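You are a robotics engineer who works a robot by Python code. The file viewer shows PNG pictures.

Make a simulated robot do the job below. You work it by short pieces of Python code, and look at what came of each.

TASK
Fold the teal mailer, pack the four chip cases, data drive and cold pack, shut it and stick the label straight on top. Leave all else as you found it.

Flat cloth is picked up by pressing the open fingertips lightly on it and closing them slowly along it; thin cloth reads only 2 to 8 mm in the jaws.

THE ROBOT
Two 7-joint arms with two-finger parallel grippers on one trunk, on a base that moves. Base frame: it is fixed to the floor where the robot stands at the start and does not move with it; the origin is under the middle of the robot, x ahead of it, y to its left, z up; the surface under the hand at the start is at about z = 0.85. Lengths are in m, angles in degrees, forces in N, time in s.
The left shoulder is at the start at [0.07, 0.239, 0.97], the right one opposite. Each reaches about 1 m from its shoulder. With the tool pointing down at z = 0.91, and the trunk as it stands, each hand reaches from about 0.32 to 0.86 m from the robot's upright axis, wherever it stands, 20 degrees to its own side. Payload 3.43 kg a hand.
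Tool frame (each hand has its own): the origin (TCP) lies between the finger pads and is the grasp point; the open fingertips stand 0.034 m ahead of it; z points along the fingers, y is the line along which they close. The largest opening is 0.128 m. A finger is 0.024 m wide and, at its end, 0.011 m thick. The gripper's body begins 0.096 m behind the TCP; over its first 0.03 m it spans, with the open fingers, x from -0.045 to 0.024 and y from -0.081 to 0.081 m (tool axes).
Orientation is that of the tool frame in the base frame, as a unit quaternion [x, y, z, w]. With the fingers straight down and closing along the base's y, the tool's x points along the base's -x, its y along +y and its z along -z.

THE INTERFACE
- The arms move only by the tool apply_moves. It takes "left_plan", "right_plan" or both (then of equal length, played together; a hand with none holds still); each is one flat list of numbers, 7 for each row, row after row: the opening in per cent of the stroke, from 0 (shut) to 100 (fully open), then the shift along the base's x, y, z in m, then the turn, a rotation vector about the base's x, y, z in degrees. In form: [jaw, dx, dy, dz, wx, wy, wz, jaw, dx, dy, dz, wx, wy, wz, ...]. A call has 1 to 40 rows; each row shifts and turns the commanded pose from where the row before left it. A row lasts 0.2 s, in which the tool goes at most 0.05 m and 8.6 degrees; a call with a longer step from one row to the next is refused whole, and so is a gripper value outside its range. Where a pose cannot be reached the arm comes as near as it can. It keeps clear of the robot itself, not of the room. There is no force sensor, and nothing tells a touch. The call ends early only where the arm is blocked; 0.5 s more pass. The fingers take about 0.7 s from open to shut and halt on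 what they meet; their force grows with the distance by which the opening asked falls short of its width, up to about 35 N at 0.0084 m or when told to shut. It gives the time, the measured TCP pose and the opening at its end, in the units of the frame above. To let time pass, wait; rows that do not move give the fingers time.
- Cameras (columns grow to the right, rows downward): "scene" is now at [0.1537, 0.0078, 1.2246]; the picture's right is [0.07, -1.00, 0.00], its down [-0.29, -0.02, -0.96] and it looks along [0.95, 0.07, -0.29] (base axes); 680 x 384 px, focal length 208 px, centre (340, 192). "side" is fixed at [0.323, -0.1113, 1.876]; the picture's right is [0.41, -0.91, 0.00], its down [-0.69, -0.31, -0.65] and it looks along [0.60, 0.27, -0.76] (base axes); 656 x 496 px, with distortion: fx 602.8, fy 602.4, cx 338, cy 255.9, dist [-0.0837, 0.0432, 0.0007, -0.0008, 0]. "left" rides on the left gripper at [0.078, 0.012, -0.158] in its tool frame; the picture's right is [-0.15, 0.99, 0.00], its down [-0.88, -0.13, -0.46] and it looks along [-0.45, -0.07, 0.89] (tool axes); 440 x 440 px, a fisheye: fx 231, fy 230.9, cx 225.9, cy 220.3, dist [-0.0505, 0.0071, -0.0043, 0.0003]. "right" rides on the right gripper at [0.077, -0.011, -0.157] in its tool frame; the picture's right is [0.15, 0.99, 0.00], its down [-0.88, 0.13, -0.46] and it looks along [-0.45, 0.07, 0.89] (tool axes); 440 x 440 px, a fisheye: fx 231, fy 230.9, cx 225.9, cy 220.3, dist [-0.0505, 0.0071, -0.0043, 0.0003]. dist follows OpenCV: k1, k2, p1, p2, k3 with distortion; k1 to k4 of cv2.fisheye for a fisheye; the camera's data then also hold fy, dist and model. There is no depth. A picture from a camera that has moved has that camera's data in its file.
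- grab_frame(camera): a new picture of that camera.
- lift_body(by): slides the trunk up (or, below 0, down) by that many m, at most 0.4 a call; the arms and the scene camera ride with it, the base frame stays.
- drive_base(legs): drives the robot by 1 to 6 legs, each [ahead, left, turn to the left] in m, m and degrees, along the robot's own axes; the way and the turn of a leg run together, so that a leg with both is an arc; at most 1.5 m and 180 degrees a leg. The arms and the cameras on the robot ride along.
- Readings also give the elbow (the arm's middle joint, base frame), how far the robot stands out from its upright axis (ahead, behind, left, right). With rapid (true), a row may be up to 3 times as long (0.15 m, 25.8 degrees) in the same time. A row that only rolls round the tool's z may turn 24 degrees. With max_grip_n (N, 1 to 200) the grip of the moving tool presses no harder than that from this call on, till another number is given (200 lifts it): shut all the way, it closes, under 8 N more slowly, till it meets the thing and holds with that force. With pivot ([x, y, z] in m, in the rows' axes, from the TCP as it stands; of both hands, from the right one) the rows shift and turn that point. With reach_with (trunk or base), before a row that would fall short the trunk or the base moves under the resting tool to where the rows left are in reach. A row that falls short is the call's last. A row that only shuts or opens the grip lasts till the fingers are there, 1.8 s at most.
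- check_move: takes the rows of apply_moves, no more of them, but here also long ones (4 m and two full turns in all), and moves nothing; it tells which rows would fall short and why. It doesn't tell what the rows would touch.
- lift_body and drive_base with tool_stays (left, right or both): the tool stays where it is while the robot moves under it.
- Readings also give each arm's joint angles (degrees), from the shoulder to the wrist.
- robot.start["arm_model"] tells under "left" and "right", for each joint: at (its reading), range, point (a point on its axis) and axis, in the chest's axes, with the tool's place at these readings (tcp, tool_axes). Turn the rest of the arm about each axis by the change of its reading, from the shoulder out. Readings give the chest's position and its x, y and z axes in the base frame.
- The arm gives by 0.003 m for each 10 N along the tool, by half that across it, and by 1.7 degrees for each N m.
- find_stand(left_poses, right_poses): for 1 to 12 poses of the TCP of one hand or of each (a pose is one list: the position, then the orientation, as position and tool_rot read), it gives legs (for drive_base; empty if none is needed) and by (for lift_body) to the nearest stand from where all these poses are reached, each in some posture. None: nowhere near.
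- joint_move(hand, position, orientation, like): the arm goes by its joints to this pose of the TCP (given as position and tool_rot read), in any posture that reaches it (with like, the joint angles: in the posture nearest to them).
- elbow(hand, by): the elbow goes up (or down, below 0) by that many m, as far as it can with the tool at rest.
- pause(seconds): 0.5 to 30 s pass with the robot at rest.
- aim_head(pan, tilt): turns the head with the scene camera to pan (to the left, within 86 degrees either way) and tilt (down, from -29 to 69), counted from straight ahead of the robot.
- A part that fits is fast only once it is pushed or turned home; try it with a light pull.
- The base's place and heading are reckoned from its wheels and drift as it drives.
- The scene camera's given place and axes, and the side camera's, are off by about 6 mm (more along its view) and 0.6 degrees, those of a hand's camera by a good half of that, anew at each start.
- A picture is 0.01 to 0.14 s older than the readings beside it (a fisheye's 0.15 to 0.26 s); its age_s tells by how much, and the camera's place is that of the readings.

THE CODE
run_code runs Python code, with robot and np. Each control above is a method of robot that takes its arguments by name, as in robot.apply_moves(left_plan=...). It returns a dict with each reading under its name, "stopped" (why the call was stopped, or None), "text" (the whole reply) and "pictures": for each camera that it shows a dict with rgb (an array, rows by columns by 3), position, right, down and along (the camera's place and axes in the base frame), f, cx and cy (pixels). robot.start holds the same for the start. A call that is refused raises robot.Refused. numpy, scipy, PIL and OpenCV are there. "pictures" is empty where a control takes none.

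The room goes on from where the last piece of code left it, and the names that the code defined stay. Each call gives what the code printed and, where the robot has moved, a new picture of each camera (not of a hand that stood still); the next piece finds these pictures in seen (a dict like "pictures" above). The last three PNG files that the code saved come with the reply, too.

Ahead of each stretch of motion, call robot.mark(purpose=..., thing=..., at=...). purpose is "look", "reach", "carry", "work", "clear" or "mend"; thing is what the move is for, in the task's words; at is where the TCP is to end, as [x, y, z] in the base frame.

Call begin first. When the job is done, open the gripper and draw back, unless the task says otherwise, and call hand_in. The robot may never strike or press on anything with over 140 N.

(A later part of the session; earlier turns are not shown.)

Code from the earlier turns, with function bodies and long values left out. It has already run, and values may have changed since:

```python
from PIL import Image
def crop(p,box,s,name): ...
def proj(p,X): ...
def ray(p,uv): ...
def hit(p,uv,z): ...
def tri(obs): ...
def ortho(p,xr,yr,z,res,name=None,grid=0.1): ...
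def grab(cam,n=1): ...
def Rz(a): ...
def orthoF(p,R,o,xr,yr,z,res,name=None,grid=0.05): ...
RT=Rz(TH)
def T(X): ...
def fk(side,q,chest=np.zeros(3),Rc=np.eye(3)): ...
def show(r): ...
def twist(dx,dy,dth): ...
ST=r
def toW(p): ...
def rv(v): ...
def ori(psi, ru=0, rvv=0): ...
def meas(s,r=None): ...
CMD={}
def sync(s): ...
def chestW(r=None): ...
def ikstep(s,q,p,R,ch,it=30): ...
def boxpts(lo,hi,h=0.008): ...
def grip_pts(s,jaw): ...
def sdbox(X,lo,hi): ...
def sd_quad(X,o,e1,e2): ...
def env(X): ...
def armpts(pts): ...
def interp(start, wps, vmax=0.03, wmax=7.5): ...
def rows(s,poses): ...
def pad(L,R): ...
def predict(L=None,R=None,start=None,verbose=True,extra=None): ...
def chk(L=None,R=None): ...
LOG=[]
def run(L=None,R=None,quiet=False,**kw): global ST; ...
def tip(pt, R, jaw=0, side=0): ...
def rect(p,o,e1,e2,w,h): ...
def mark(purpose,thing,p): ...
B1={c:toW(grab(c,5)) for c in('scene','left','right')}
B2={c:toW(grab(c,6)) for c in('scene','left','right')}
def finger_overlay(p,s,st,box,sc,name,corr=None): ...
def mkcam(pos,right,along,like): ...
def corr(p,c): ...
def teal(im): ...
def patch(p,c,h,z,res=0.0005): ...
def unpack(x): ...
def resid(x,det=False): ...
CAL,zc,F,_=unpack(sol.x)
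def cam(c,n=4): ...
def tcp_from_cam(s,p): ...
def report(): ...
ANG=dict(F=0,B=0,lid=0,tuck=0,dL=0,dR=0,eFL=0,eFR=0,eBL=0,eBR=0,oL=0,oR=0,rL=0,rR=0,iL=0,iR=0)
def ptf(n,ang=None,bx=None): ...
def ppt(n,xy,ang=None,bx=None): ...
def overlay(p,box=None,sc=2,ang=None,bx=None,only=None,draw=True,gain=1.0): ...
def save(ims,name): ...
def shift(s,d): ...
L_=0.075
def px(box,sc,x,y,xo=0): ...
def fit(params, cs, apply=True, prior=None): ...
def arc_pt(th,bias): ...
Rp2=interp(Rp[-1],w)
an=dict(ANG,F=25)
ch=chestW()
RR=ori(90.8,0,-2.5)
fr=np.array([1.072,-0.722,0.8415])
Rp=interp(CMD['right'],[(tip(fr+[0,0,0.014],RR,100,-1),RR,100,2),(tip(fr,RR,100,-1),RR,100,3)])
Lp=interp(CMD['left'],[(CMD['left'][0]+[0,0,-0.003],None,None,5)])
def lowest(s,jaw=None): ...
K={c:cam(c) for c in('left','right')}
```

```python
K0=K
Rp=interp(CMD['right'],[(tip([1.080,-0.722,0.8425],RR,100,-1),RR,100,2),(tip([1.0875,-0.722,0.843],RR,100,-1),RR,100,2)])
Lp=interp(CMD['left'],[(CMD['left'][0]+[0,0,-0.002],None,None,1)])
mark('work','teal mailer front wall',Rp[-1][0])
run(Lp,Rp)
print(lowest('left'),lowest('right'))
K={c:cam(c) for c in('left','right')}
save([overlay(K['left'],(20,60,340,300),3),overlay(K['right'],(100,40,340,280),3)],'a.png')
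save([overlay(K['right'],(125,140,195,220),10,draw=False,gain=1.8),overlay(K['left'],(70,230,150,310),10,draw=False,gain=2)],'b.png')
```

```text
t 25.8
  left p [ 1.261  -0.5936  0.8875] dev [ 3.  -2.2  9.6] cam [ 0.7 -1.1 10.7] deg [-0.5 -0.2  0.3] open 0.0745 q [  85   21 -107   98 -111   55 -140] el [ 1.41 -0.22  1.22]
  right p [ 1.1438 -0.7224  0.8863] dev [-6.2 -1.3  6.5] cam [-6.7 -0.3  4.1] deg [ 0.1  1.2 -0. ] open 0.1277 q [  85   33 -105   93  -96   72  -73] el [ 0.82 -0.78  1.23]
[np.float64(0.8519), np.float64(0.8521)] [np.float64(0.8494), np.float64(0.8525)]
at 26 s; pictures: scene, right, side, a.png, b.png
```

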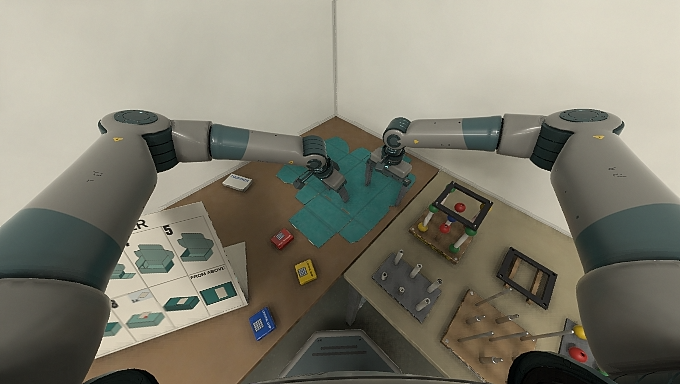

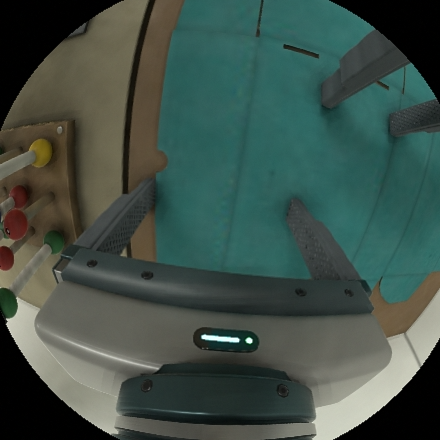

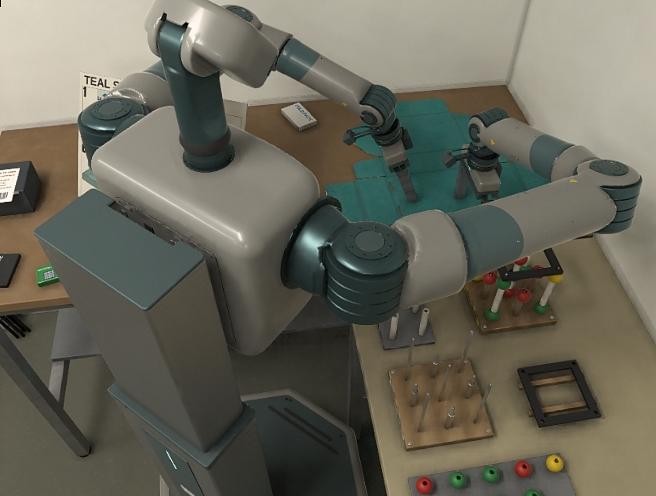

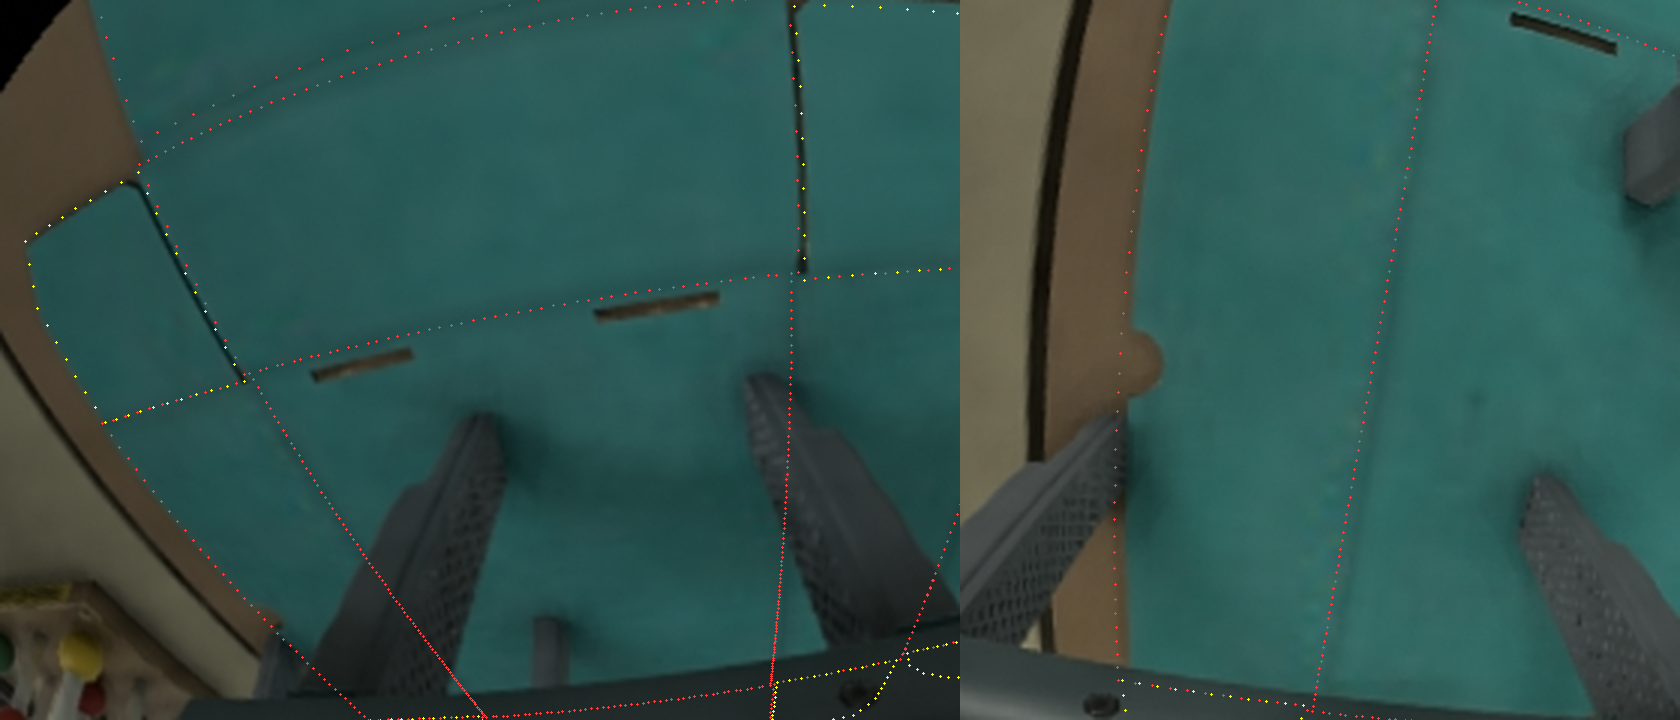

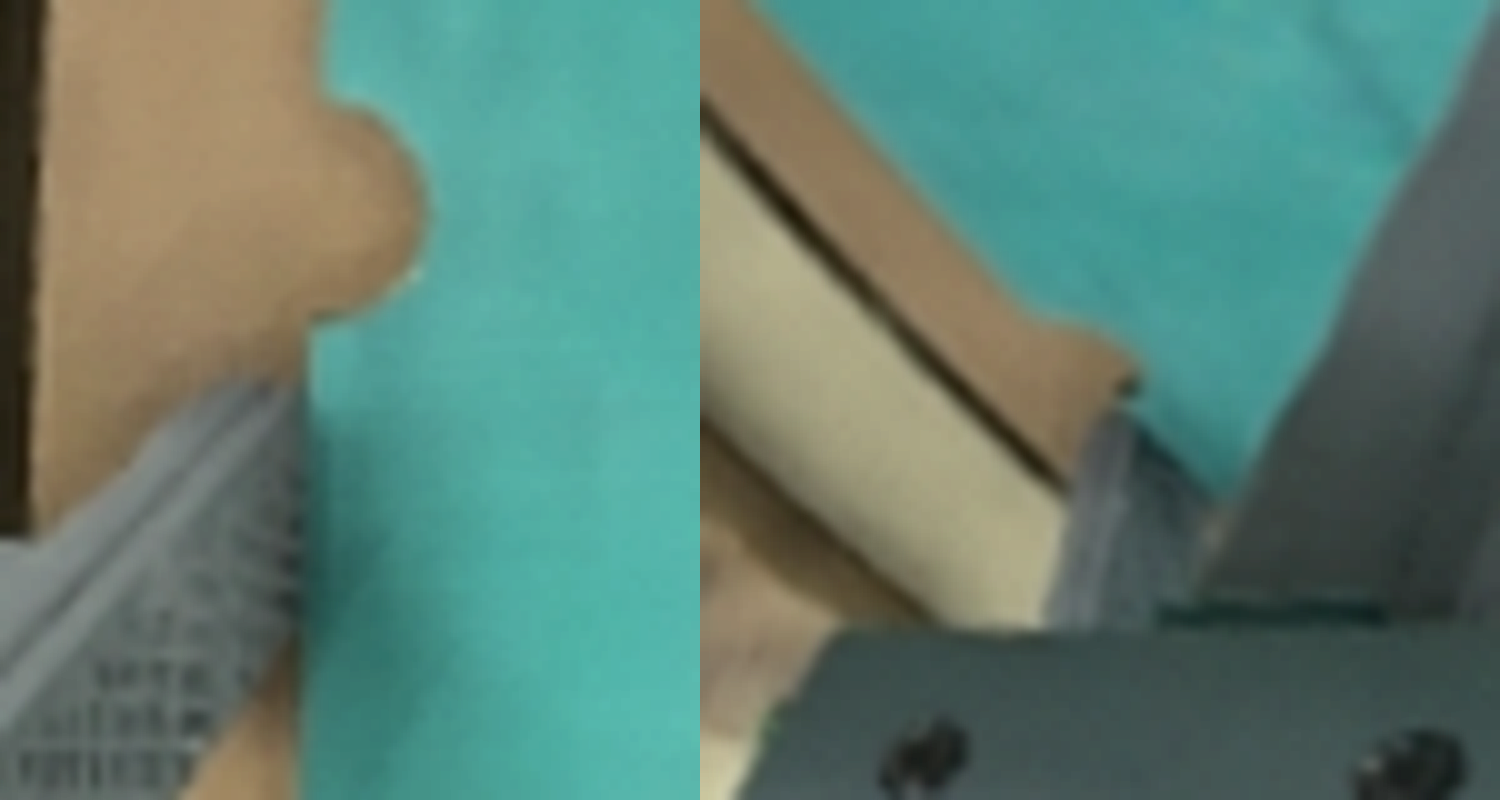

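```python
hu=1.155
def arc_pt(th,bias): 
    t=np.radians(th); return np.array([hu-L_*np.cos(t)+bias,-0.722,0.8465+L_*np.sin(t)])
w=[(tip(arc_pt(th,0.0075),RR,100,-1),RR,100,1) for th in(1,6,12,18,25)]
Rp=interp(CMD['right'],w)
mark('work','teal mailer front wall',Rp[-1][0])
run(None,Rp)
K={c:cam(c) for c in('left','right')}
an=dict(ANG,F=25)
save([overlay(K['left'],(0,60,320,310),3,an),overlay(K['right'],(100,40,340,280),3,an)],'a.png')
```

```text
t 27.5
  left p [ 1.263  -0.5941  0.889 ] dev [ 5.  -2.7 11.1] cam [ 2.8 -3.  10.8] deg [-0.7 -0.1  0.6] open 0.0744 q [  85   21 -107   99 -112   55 -140] el [ 1.4  -0.22  1.22]
  right p [ 1.1567 -0.7213  0.9179] dev [-0.3 -0.2  2.9] cam [ 0.5 -0.3  1.3] deg [-0.1 -0.1 -0. ] open 0.1277 q [  88   33 -103   94  -94   73  -73] el [ 0.82 -0.79  1.24]
at 28 s; pictures: scene, right, side, a.png
```

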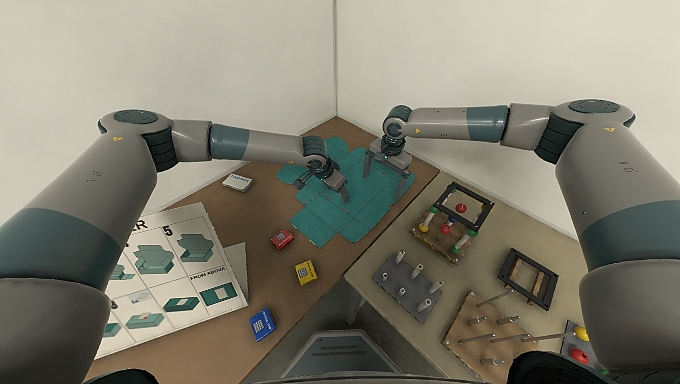

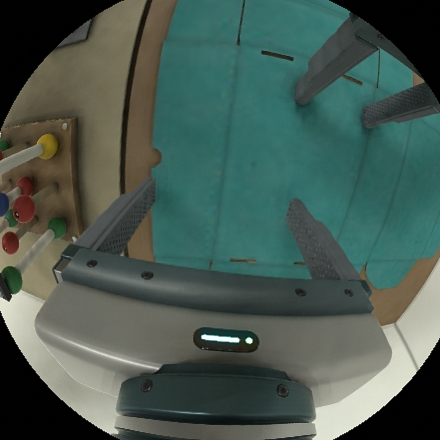

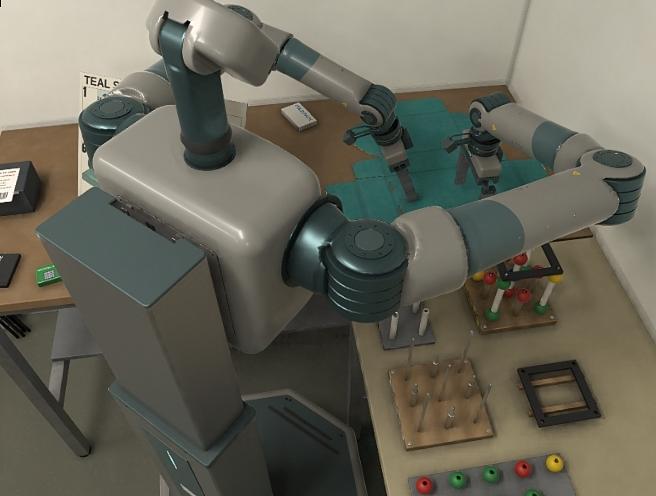

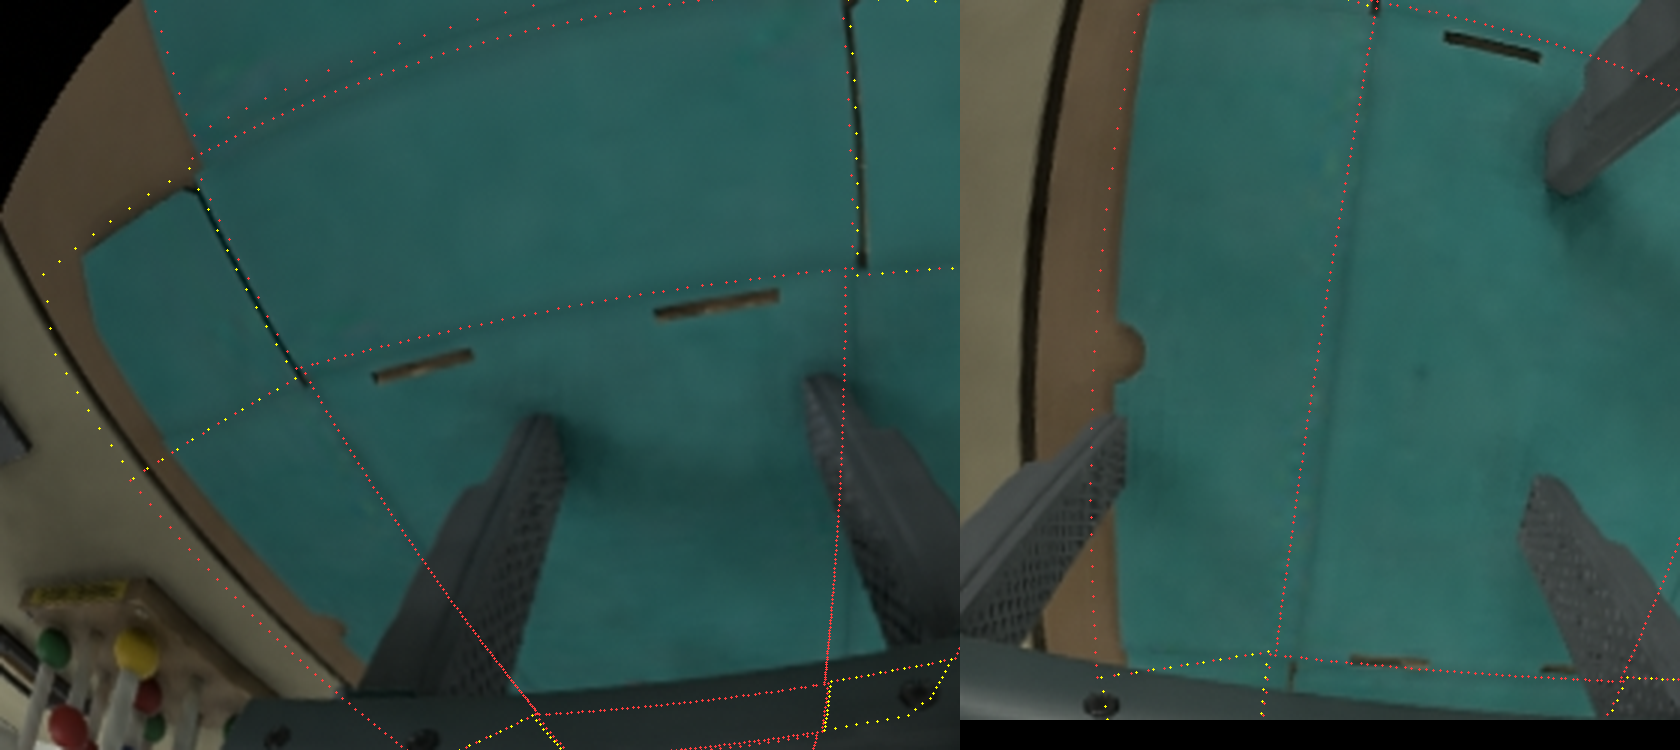

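```python
bl=(0,60,320,310); br=(100,40,340,280)
cs=[(K['left'],'base',(-.043,.122),px(bl,3,423,366)),(K['left'],'base',(.043,.122),px(bl,3,716,305)),(K['right'],'base',(-.043,-.122),px(br,3,1391,661,960)),
    (K['right'],'base',(-.043,.122),px(br,3,1492,46,960)),(K['right'],'F',((-.1555,-.1),(-.1555,.1)),px(br,3,1113,400,960)),(K['right'],'F',((-.1555,-.1),(-.1555,.1)),px(br,3,1134,100,960))]
fit(['x','y','z','yaw'],cs)
VV=[corr(V[s],CAL[s]) for V in(B1,B2) for s in('left','right')]+[K['right'],K['left']]
ims=[orthoF(p,np.eye(3),np.zeros(3),(0.94,1.09),(-0.72,-0.38),0.847,0.0005,None,0.02) for p in VV]
Image.fromarray(np.clip(np.vstack([np.hstack(ims[i:i+2]) for i in(0,2,4)])*1.5,0,255).astype(np.uint8)).save('a.png')
```

```text
{'x': (np.float64(1237.8), np.float64(0.4)), 'y': (np.float64(-691.5), np.float64(0.5)), 'z': (np.float64(850.2), np.float64(0.8)), 'yaw': (np.float64(2.4), np.float64(0.2))} res [-1.1 -0.4 -0.  -0.5 -1.   1.8  0.   0.2 -0.7 -0.8]
at 28 s; pictures: a.png
```

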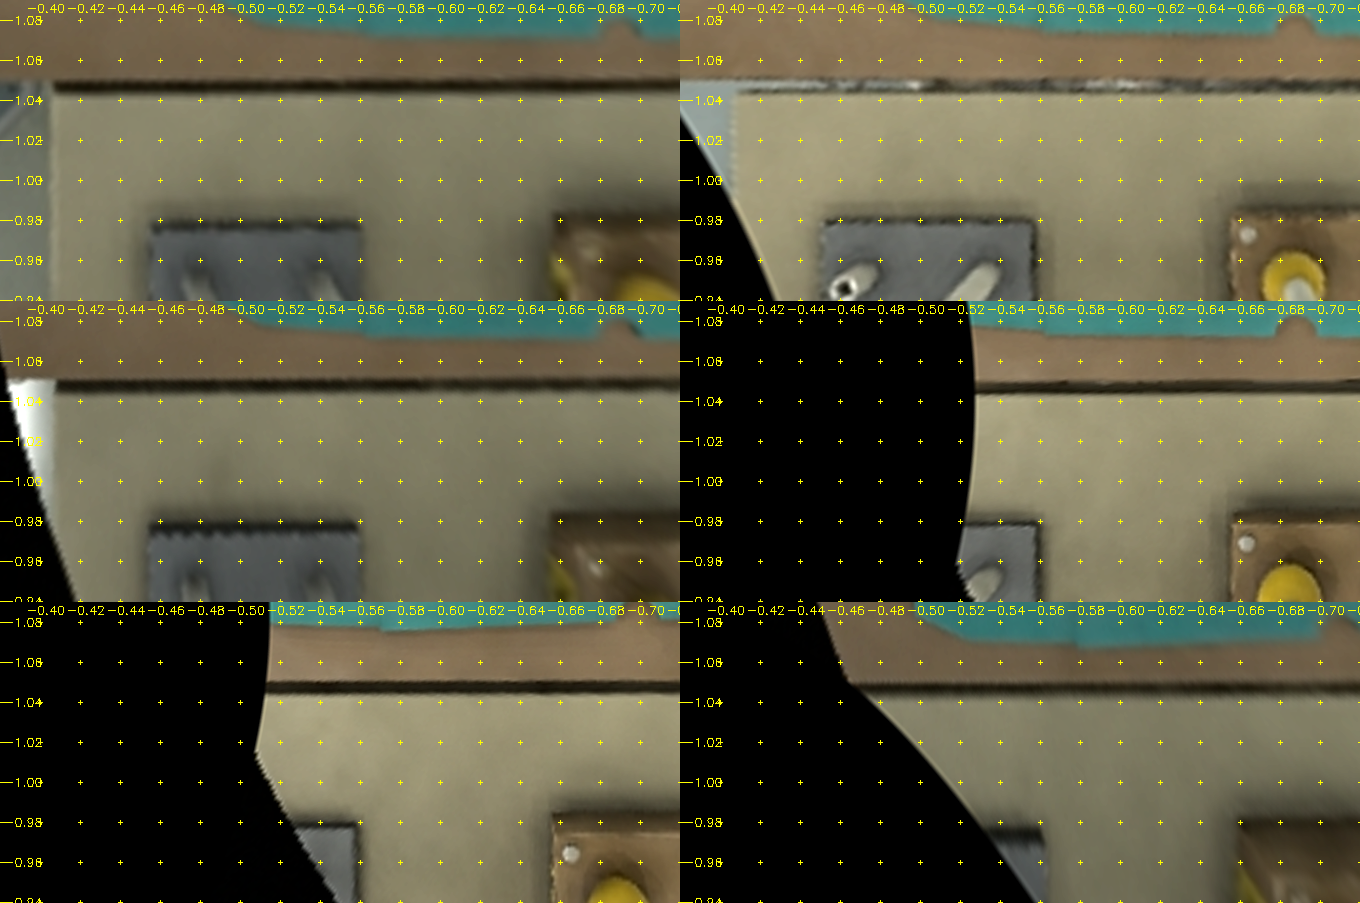

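```python
K={c:cam(c,8) for c in('left','right')}
b=(0,100,160,310)
save([overlay(K0['left'],b,5,draw=False,gain=1.8),overlay(K['left'],b,5,gain=1.8)],'a.png')
```

```text
at 28 s; pictures: a.png
```

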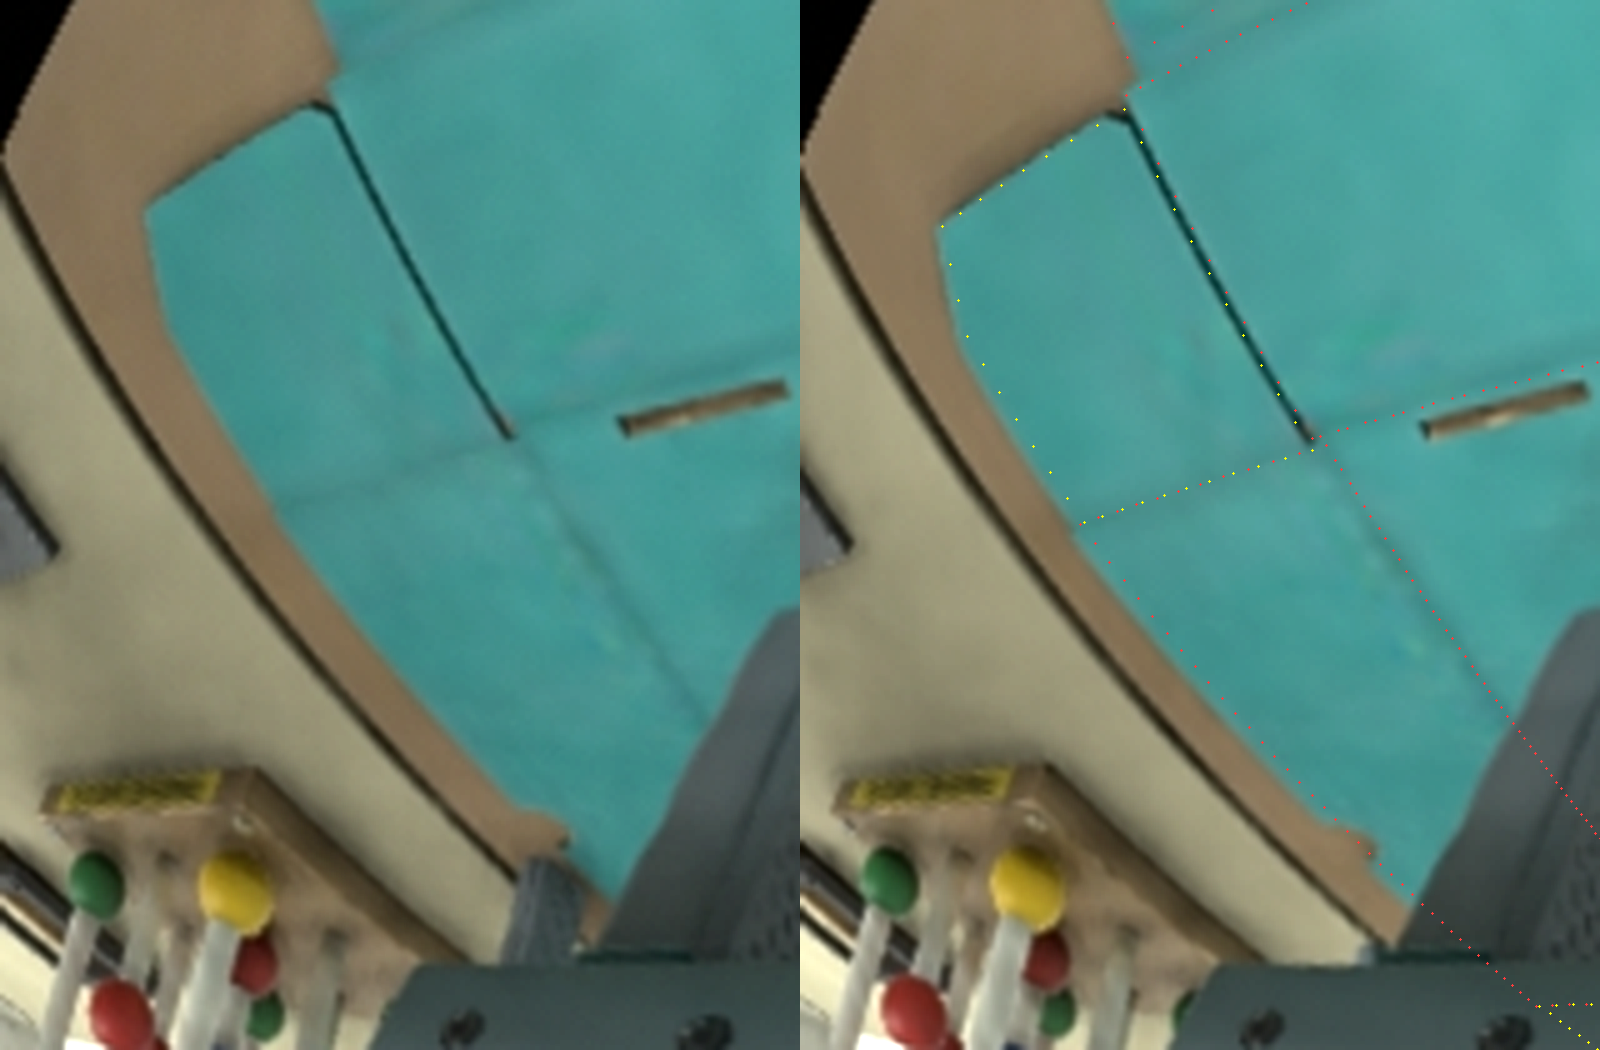

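```python
E=((-.1555,-.1),(-.1555,.1))
cs2=cs+[(K['left'],'F',(-.1555,.124),px(b,5,1074,531,800)),(K['left'],'F',E,px(b,5,1200,690,800)),(K['left'],'F',E,px(b,5,1300,803,800)),(K['left'],'base',(-.0825,.124),px(b,5,1312,443,800)),(K['left'],'eFL',(-.14,.2005),px(b,5,938,228,800))]
fit(['x','y','z','yaw','F'],cs2)
cs0=[(K0['left'],'base',(-.043,.122),px(bl,3,362+60,366)),(K0['left'],'base',(.043,.122),px(bl,3,656+60,306)),(K0['left'],'F',(-.1555,.124),px(b,5,278,516)),(K0['left'],'F',E,px(b,5,400,672)),(K0['left'],'F',E,px(b,5,500,788)),(K0['left'],'base',(-.0825,.124),px(b,5,512,438)),(K0['left'],'eFL',(-.14,.2005),px(b,5,144,212))]
fit(['x','y','z','yaw','F'],cs0,apply=False);
```

```text
{'x': (np.float64(1237.8), np.float64(0.3)), 'y': (np.float64(-691.2), np.float64(0.4)), 'z': (np.float64(850.2), np.float64(0.6)), 'yaw': (np.float64(2.3), np.float64(0.2)), 'F': (np.float64(2.6), np.float64(0.6))} res [-1.  -0.9  0.3 -0.8 -1.2  1.5  0.4 -0.1  0.1 -0.2 -0.2  0.2 -0.3 -1.
  1.2  0.5 -0.8  0.5]
{'x': (np.float64(1232.8), np.float64(0.8)), 'y': (np.float64(-690.0), np.float64(0.7)), 'z': (np.float64(849.8), np.float64(1.0)), 'yaw': (np.float64(1.0), np.float64(0.3)), 'F': (np.float64(-0.2), np.float64(0.7))} res [-0.7 -0.9  0.1  0.2 -0.4 -0.4  0.2 -0.2  1.   0.9 -0.1  0.2]
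at 28 s; pictures: none, as the robot has not moved
```

```python
hu=1.1583; vv=-0.728
def RRf(t): return rv([0,0,2.3])@ori(90,0,-t)
def fpose(u,z,t): R=RRf(t); return (tip([u,vv,z-0.0023],R,100,-1),R,100,1)
w=[fpose(1.080,0.868,5),fpose(1.077,0.856,8),fpose(1.077,0.851,8),fpose(1.078,0.849,8),fpose(1.083,0.849,8),fpose(1.0875,0.8492,8)]
for th,t,bi in[(6,10,.005),(12,14,.0055),(19,18,.006),(27,18,.006),(36,18,.006),(45,18,.007)]:
    w.append(fpose(hu-L_*np.cos(np.radians(th))+bi,0.8505+L_*(np.sin(np.radians(th))-0.049),t))
Rp=interp(CMD['right'],w); predict(None,Rp)
mark('work','teal mailer front wall',Rp[-1][0])
run(None,Rp)
K={c:cam(c) for c in('left','right')}
an=dict(ANG,F=45)
save([overlay(K['left'],(0,60,320,310),3,an),overlay(K['right'],(100,40,340,280),3,an)],'a.png')
```

```text
rows 12 close: {'larm:sign': (0.041, 11), 'r:model': (0.043, 8), 'hands': (0.059, 5)}
  right q [  87.   41. -100.  102. -100.   62.  -72.] elbow [ 0.766 -0.8    1.24 ] ikerr 0.0
t 30.4
  left p [ 1.2629 -0.594   0.8881] dev [ 4.9 -2.6 10.2] cam [ 3.9 -1.8 10.2] deg [-0.6 -0.2  0.7] open 0.0744 q [  85   21 -107   98 -112   55 -140] el [ 1.41 -0.22  1.22]
  right p [ 1.1592 -0.7266  0.9517] dev [-3.4 -0.7  2. ] cam [-2.7 -1.6 -0.3] deg [-0.   1.   0.3] open 0.1277 q [  87   41 -100  102 -100   63  -73] el [ 0.76 -0.8   1.24]
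at 30 s; pictures: scene, right, side, a.png
```

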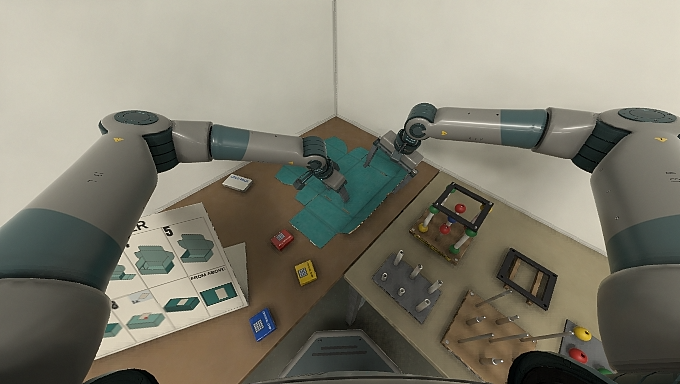

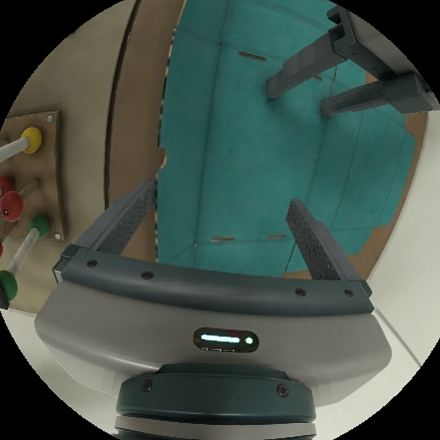

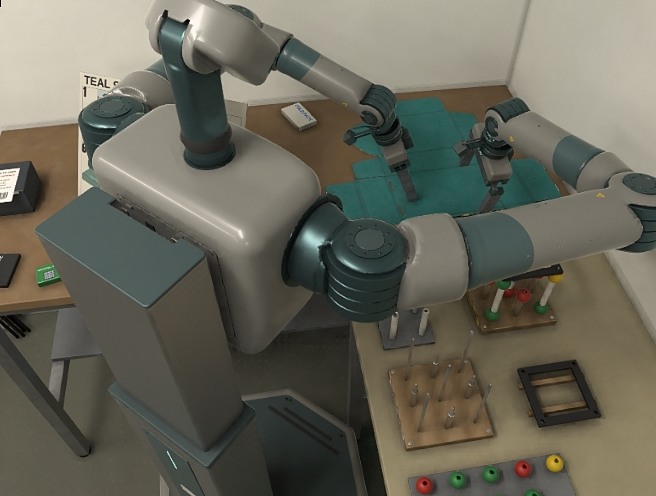

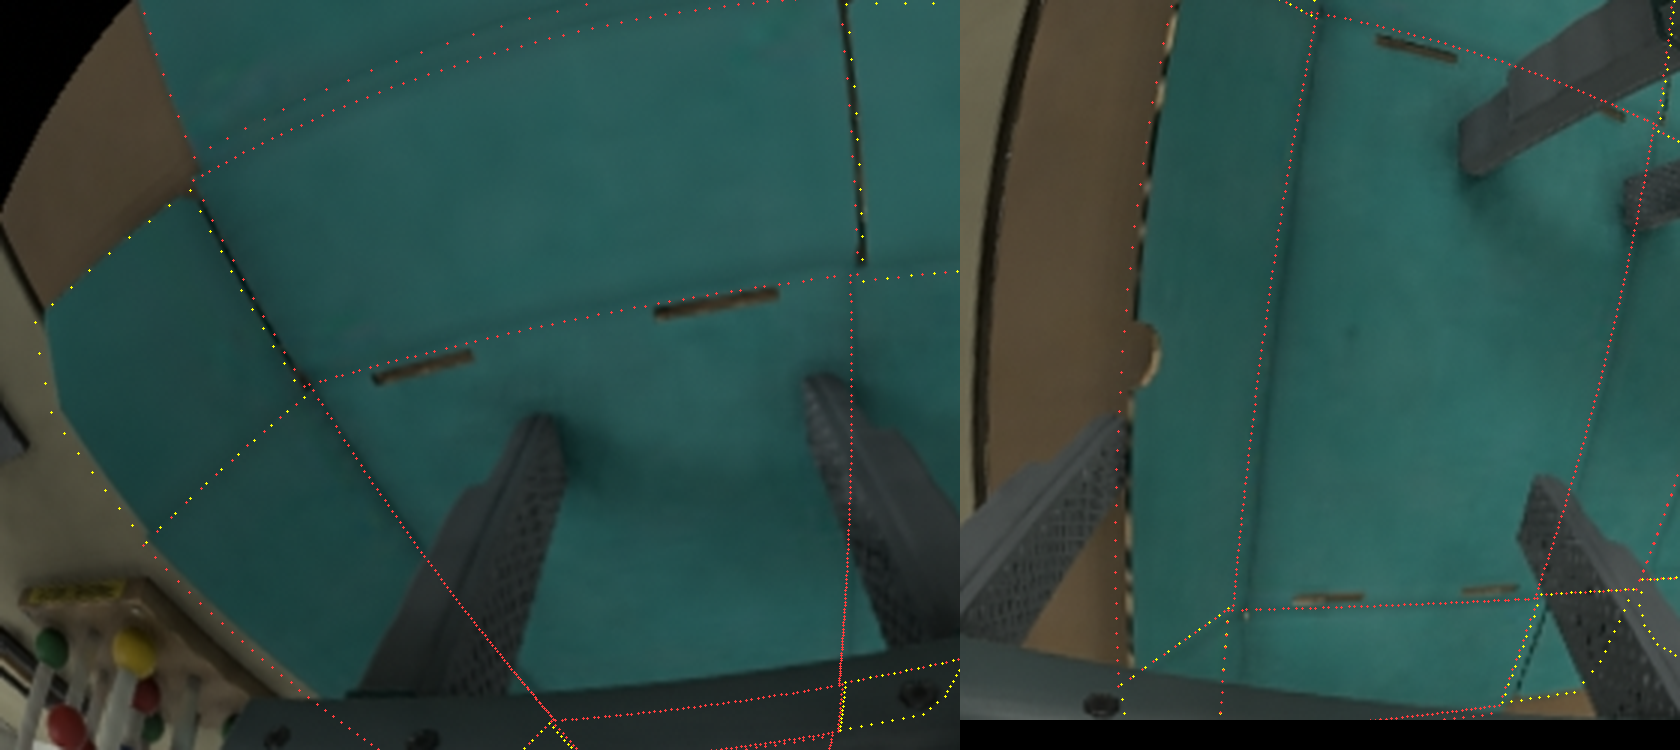

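```python
K={c:cam(c,8) for c in('left','right','scene')}
save([overlay(K['right'],(125,135,195,235),10,draw=False,gain=2),overlay(K['scene'],(360,130,440,210),10,draw=False,gain=1.5)],'a.png')
bl=(0,60,320,310); br=(100,40,340,280)
cs=[(K['left'],'base',(-.043,.122),px(bl,3,423,367)),(K['left'],'base',(.043,.122),px(bl,3,716,303)),(K['right'],'base',(-.043,-.122),px(br,3,1329,598,960)),(K['right'],'base',(.043,-.122),px(br,3,1490,589,960)),
    (K['right'],'base',(-.043,.122),px(br,3,1417,49,960)),(K['right'],'F',E,px(br,3,1135,420,960)),(K['right'],'F',E,px(br,3,1166,100,960)),(K['left'],'F',(-.1555,.124),px(bl,3,150,535)),(K['left'],'eFL',(-.14,.2005),px(bl,3,45,312))]
ANG['F']=45
fit(['x','y','z','yaw','F'],cs)
p,R=meas('right'); pe=p+R@[0,-0.064,0.034]; Rp_,tp_=ptf('F'); print('pad edge in wall frame',Rp_.T@(pe-tp_))
```

```text
{'x': (np.float64(1242.5), np.float64(0.4)), 'y': (np.float64(-690.1), np.float64(0.4)), 'z': (np.float64(848.3), np.float64(0.5)), 'yaw': (np.float64(3.2), np.float64(0.2)), 'F': (np.float64(44.3), np.float64(0.6))} res [ 1.3 -1.8  2.2 -1.6 -0.8 -0.5 -0.9 -0.  -0.7 -1.   0.9  1.   0.6  1.8
 -0.7  1.9]
pad edge in wall frame [-0.157  -0.0314 -0.0018]
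at 30 s; pictures: a.png
```

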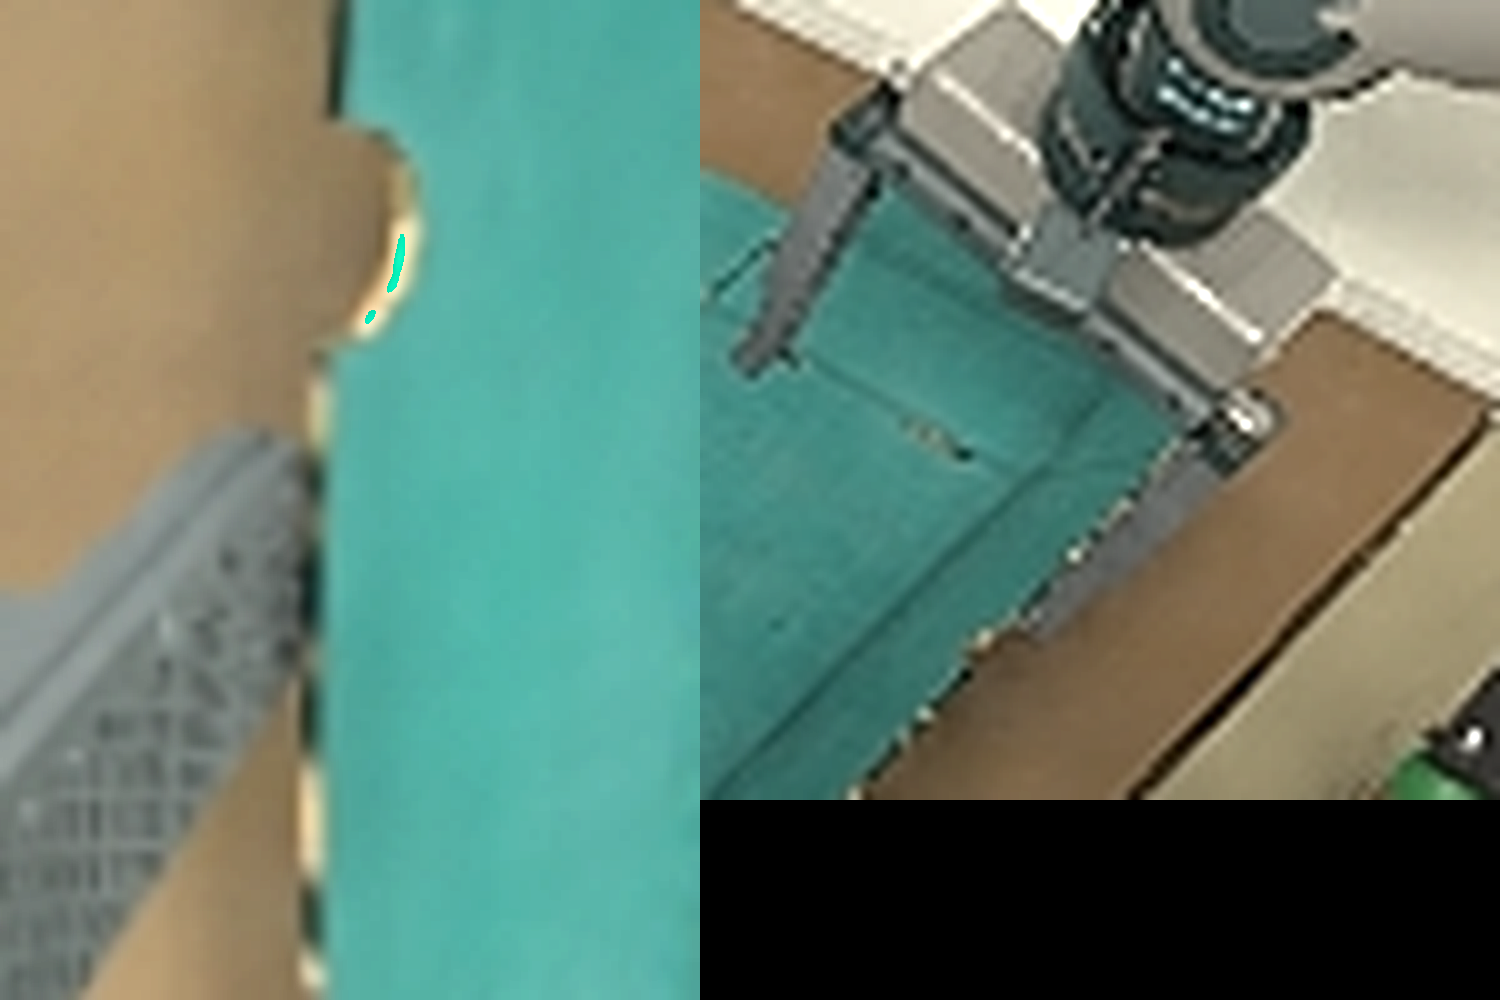

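```python
hu=1.163
def wallpt(th,r,t=0.0025):
    a=np.radians(th); return hu-r*np.cos(a)-t*np.sin(a), 0.8515+r*np.sin(a)-t*np.cos(a)
def RRf(t): return rv([0,0,3])@ori(90,0,-t)
w=[fpose(*wallpt(th,r),18) for th,r in[(54,.071),(63,.069),(73,.065),(85,.061),(97,.06),(108,.06),(108,.06),(95,.06),(80,.06),(65,.062)]]
Rp=interp(CMD['right'],w); predict(None,Rp)
mark('work','teal mailer front wall',Rp[6][0])
run(None,Rp)
K={c:cam(c) for c in('left','right','scene')}
an=dict(ANG,F=80)
save([overlay(K['left'],(0,60,320,330),3,an),overlay(K['right'],(100,20,340,290),3,an)],'a.png')
```

```text
rows 10 close: {'larm:sign': (0.041, 0)}
  right q [ 87.  38. -99.  98. -99.  62. -74.] elbow [ 0.786 -0.796  1.243] ikerr 0.0
t 32.9
  left p [ 1.2628 -0.5939  0.8881] dev [ 4.8 -2.6 10.2] cam [ 3.8 -1.8 10.2] deg [-0.8 -0.1  0.7] open 0.0744 q [  85   21 -107   99 -112   56 -140] el [ 1.41 -0.23  1.22]
  right p [ 1.1837 -0.7256  0.9576] dev [-1.1 -0.2  1.2] cam [-0.4 -0.1  1.4] deg [-0. -0.  0.] open 0.1277 q [  89   39 -100  100  -98   62  -74] el [ 0.79 -0.8   1.25]
at 33 s; pictures: scene, right, side, a.png
```

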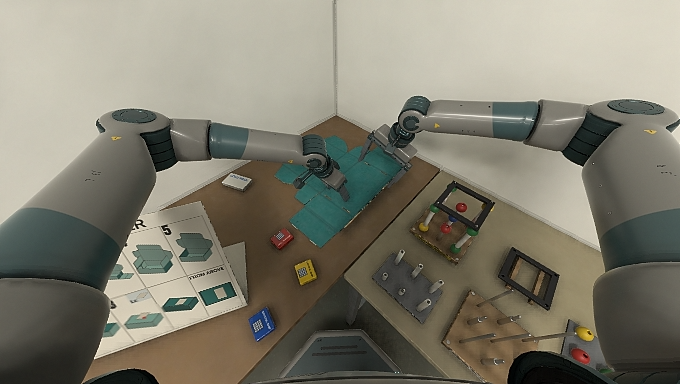

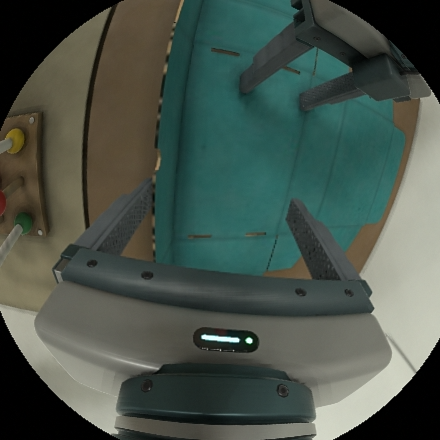

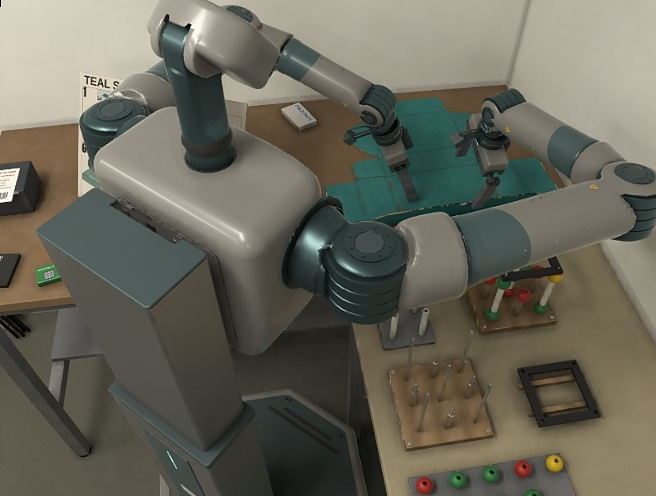

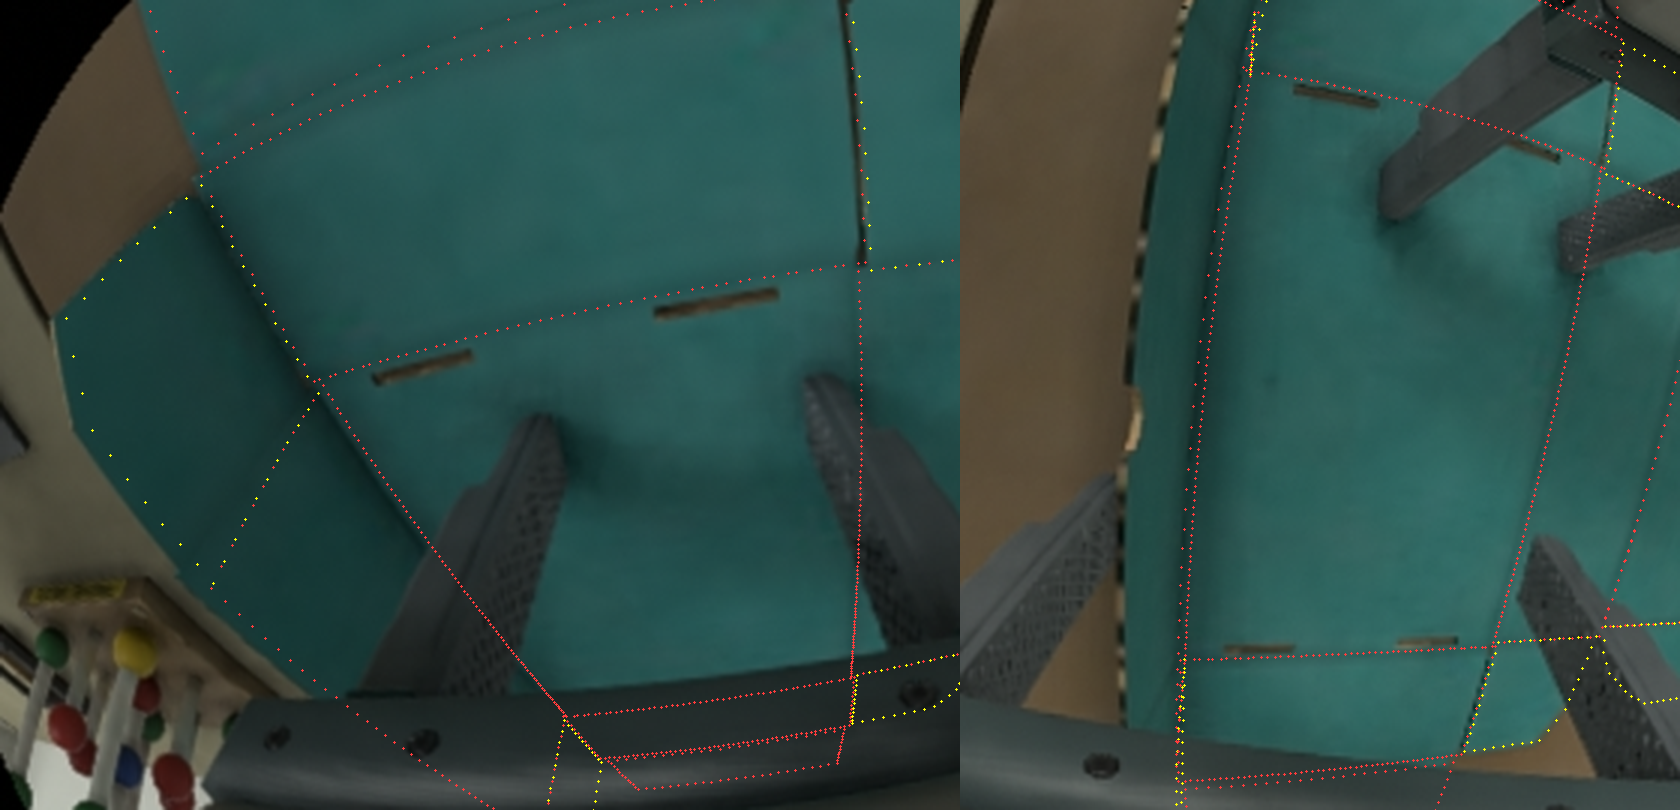

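```python
w=[fpose(*wallpt(th,r),18) for th,r in[(52,.062),(40,.064)]]
Rp=interp(CMD['right'],w)
mark('work','teal mailer front wall',Rp[-1][0])
run(None,Rp)
K={c:cam(c) for c in('left','right','scene')}
an=dict(ANG,F=55)
save([overlay(K['left'],(0,60,320,330),3,an),overlay(K['right'],(100,20,340,290),3,an)],'a.png')
```

```text
t 33.8
  left p [ 1.2628 -0.5939  0.8881] dev [ 4.8 -2.6 10.2] cam [ 3.8 -1.8 10.1] deg [-0.8 -0.1  0.7] open 0.0744 q [  85   21 -107   99 -112   56 -140] el [ 1.41 -0.23  1.22]
  right p [ 1.1618 -0.7251  0.9431] dev [-0.8  0.2  2.6] cam [-0.1 -0.1  2.4] deg [0.1 0.  0. ] open 0.1277 q [  87   41 -100  103 -100   61  -73] el [ 0.76 -0.8   1.24]
at 34 s; pictures: scene, right, side, a.png
```

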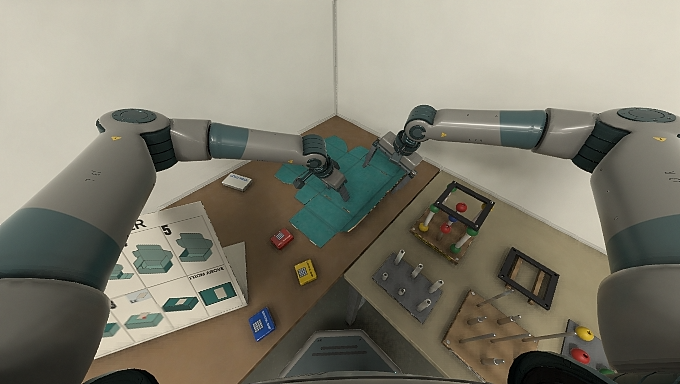

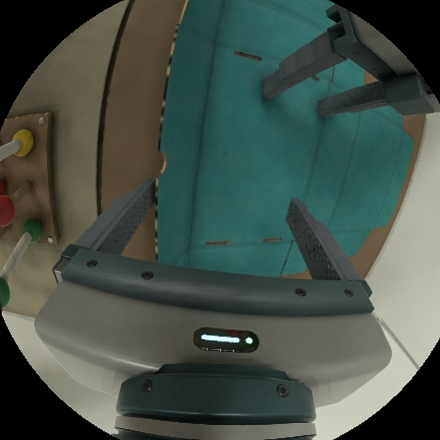

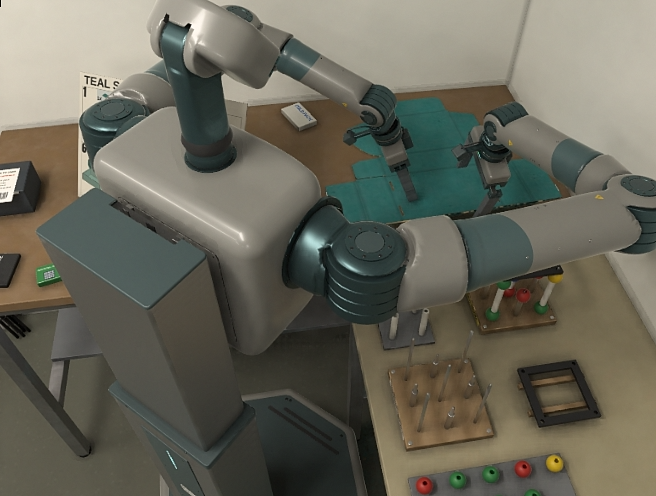

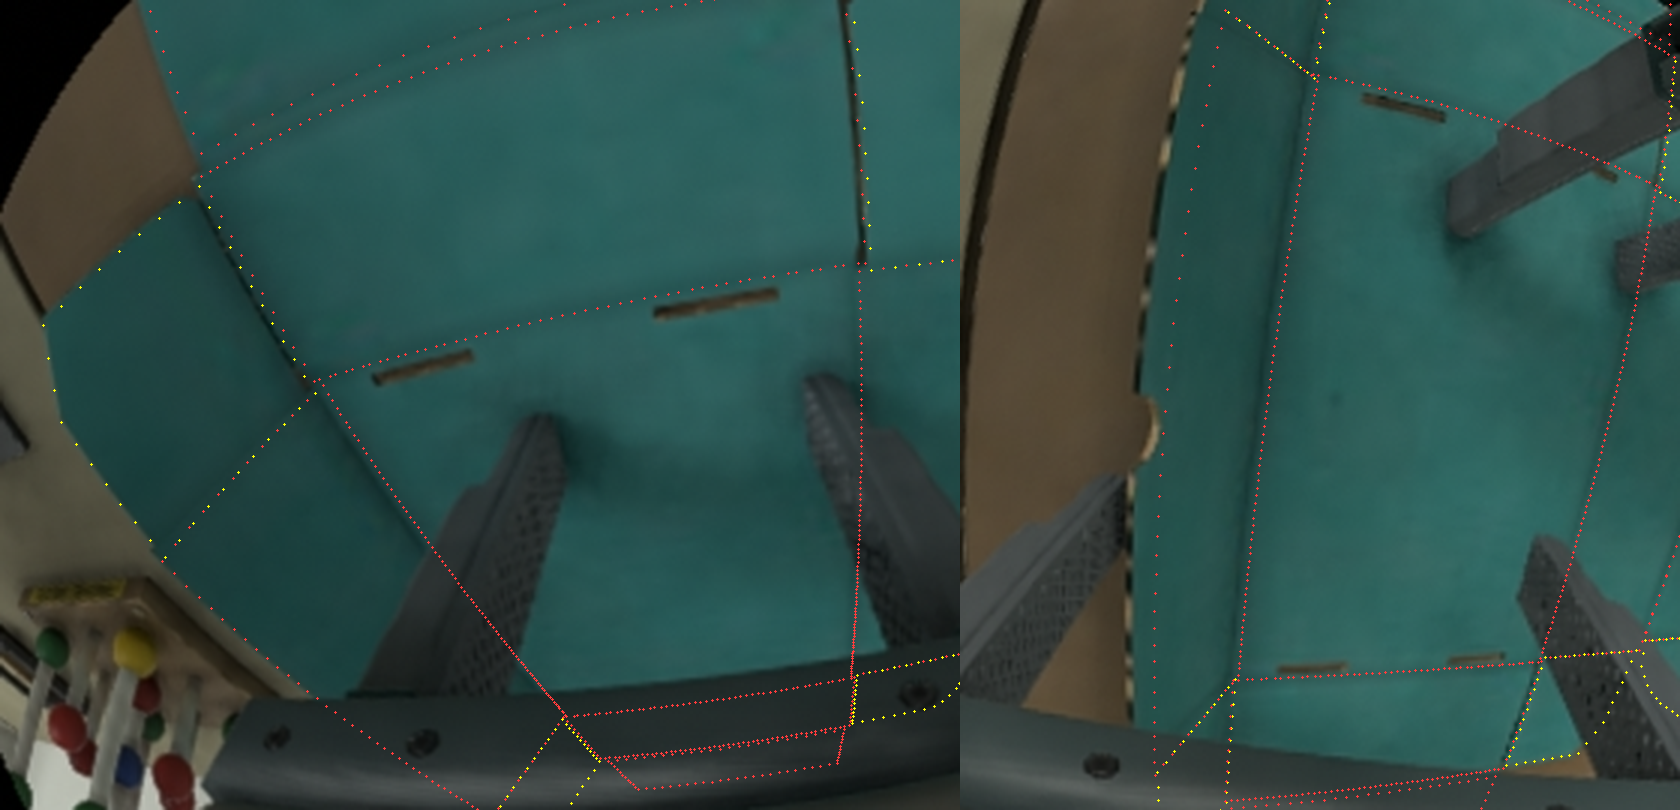

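```python
bl=(0,60,320,330); br=(100,20,340,290)
cs=[(K['left'],'base',(-.043,.122),px(bl,3,423,367)),(K['left'],'base',(.043,.122),px(bl,3,716,303)),(K['right'],'base',(-.043,-.122),px(br,3,1312,669,960)),(K['right'],'base',(.043,-.122),px(br,3,1476,659,960)),
    (K['right'],'base',(-.043,.122),px(br,3,1404,108,960)),(K['right'],'F',E,px(br,3,1135,600,960)),(K['right'],'F',E,px(br,3,1172,160,960)),(K['left'],'F',(-.1555,.124),px(bl,3,152,548)),(K['left'],'eFL',(-.14,.2005),px(bl,3,46,318))]
fit(['x','y','z','yaw','F'],cs)
p,R=meas('right'); c=ppt('F',[-.1555,-.03,-0.0025]); print('corner in tool frame',R.T@(c-p))
```

```text
{'x': (np.float64(1240.1), np.float64(0.4)), 'y': (np.float64(-691.3), np.float64(0.4)), 'z': (np.float64(846.9), np.float64(0.5)), 'yaw': (np.float64(2.8), np.float64(0.2)), 'F': (np.float64(51.1), np.float64(0.5))} res [ 0.4 -1.7  0.3 -0.9 -0.3 -0.4 -0.6  0.2  0.8 -0.2  1.1  0.1  1.5  1.
 -0.8  1.3]
corner in tool frame [ 0.0002 -0.0595  0.0221]
at 34 s; pictures: none, as the robot has not moved
```

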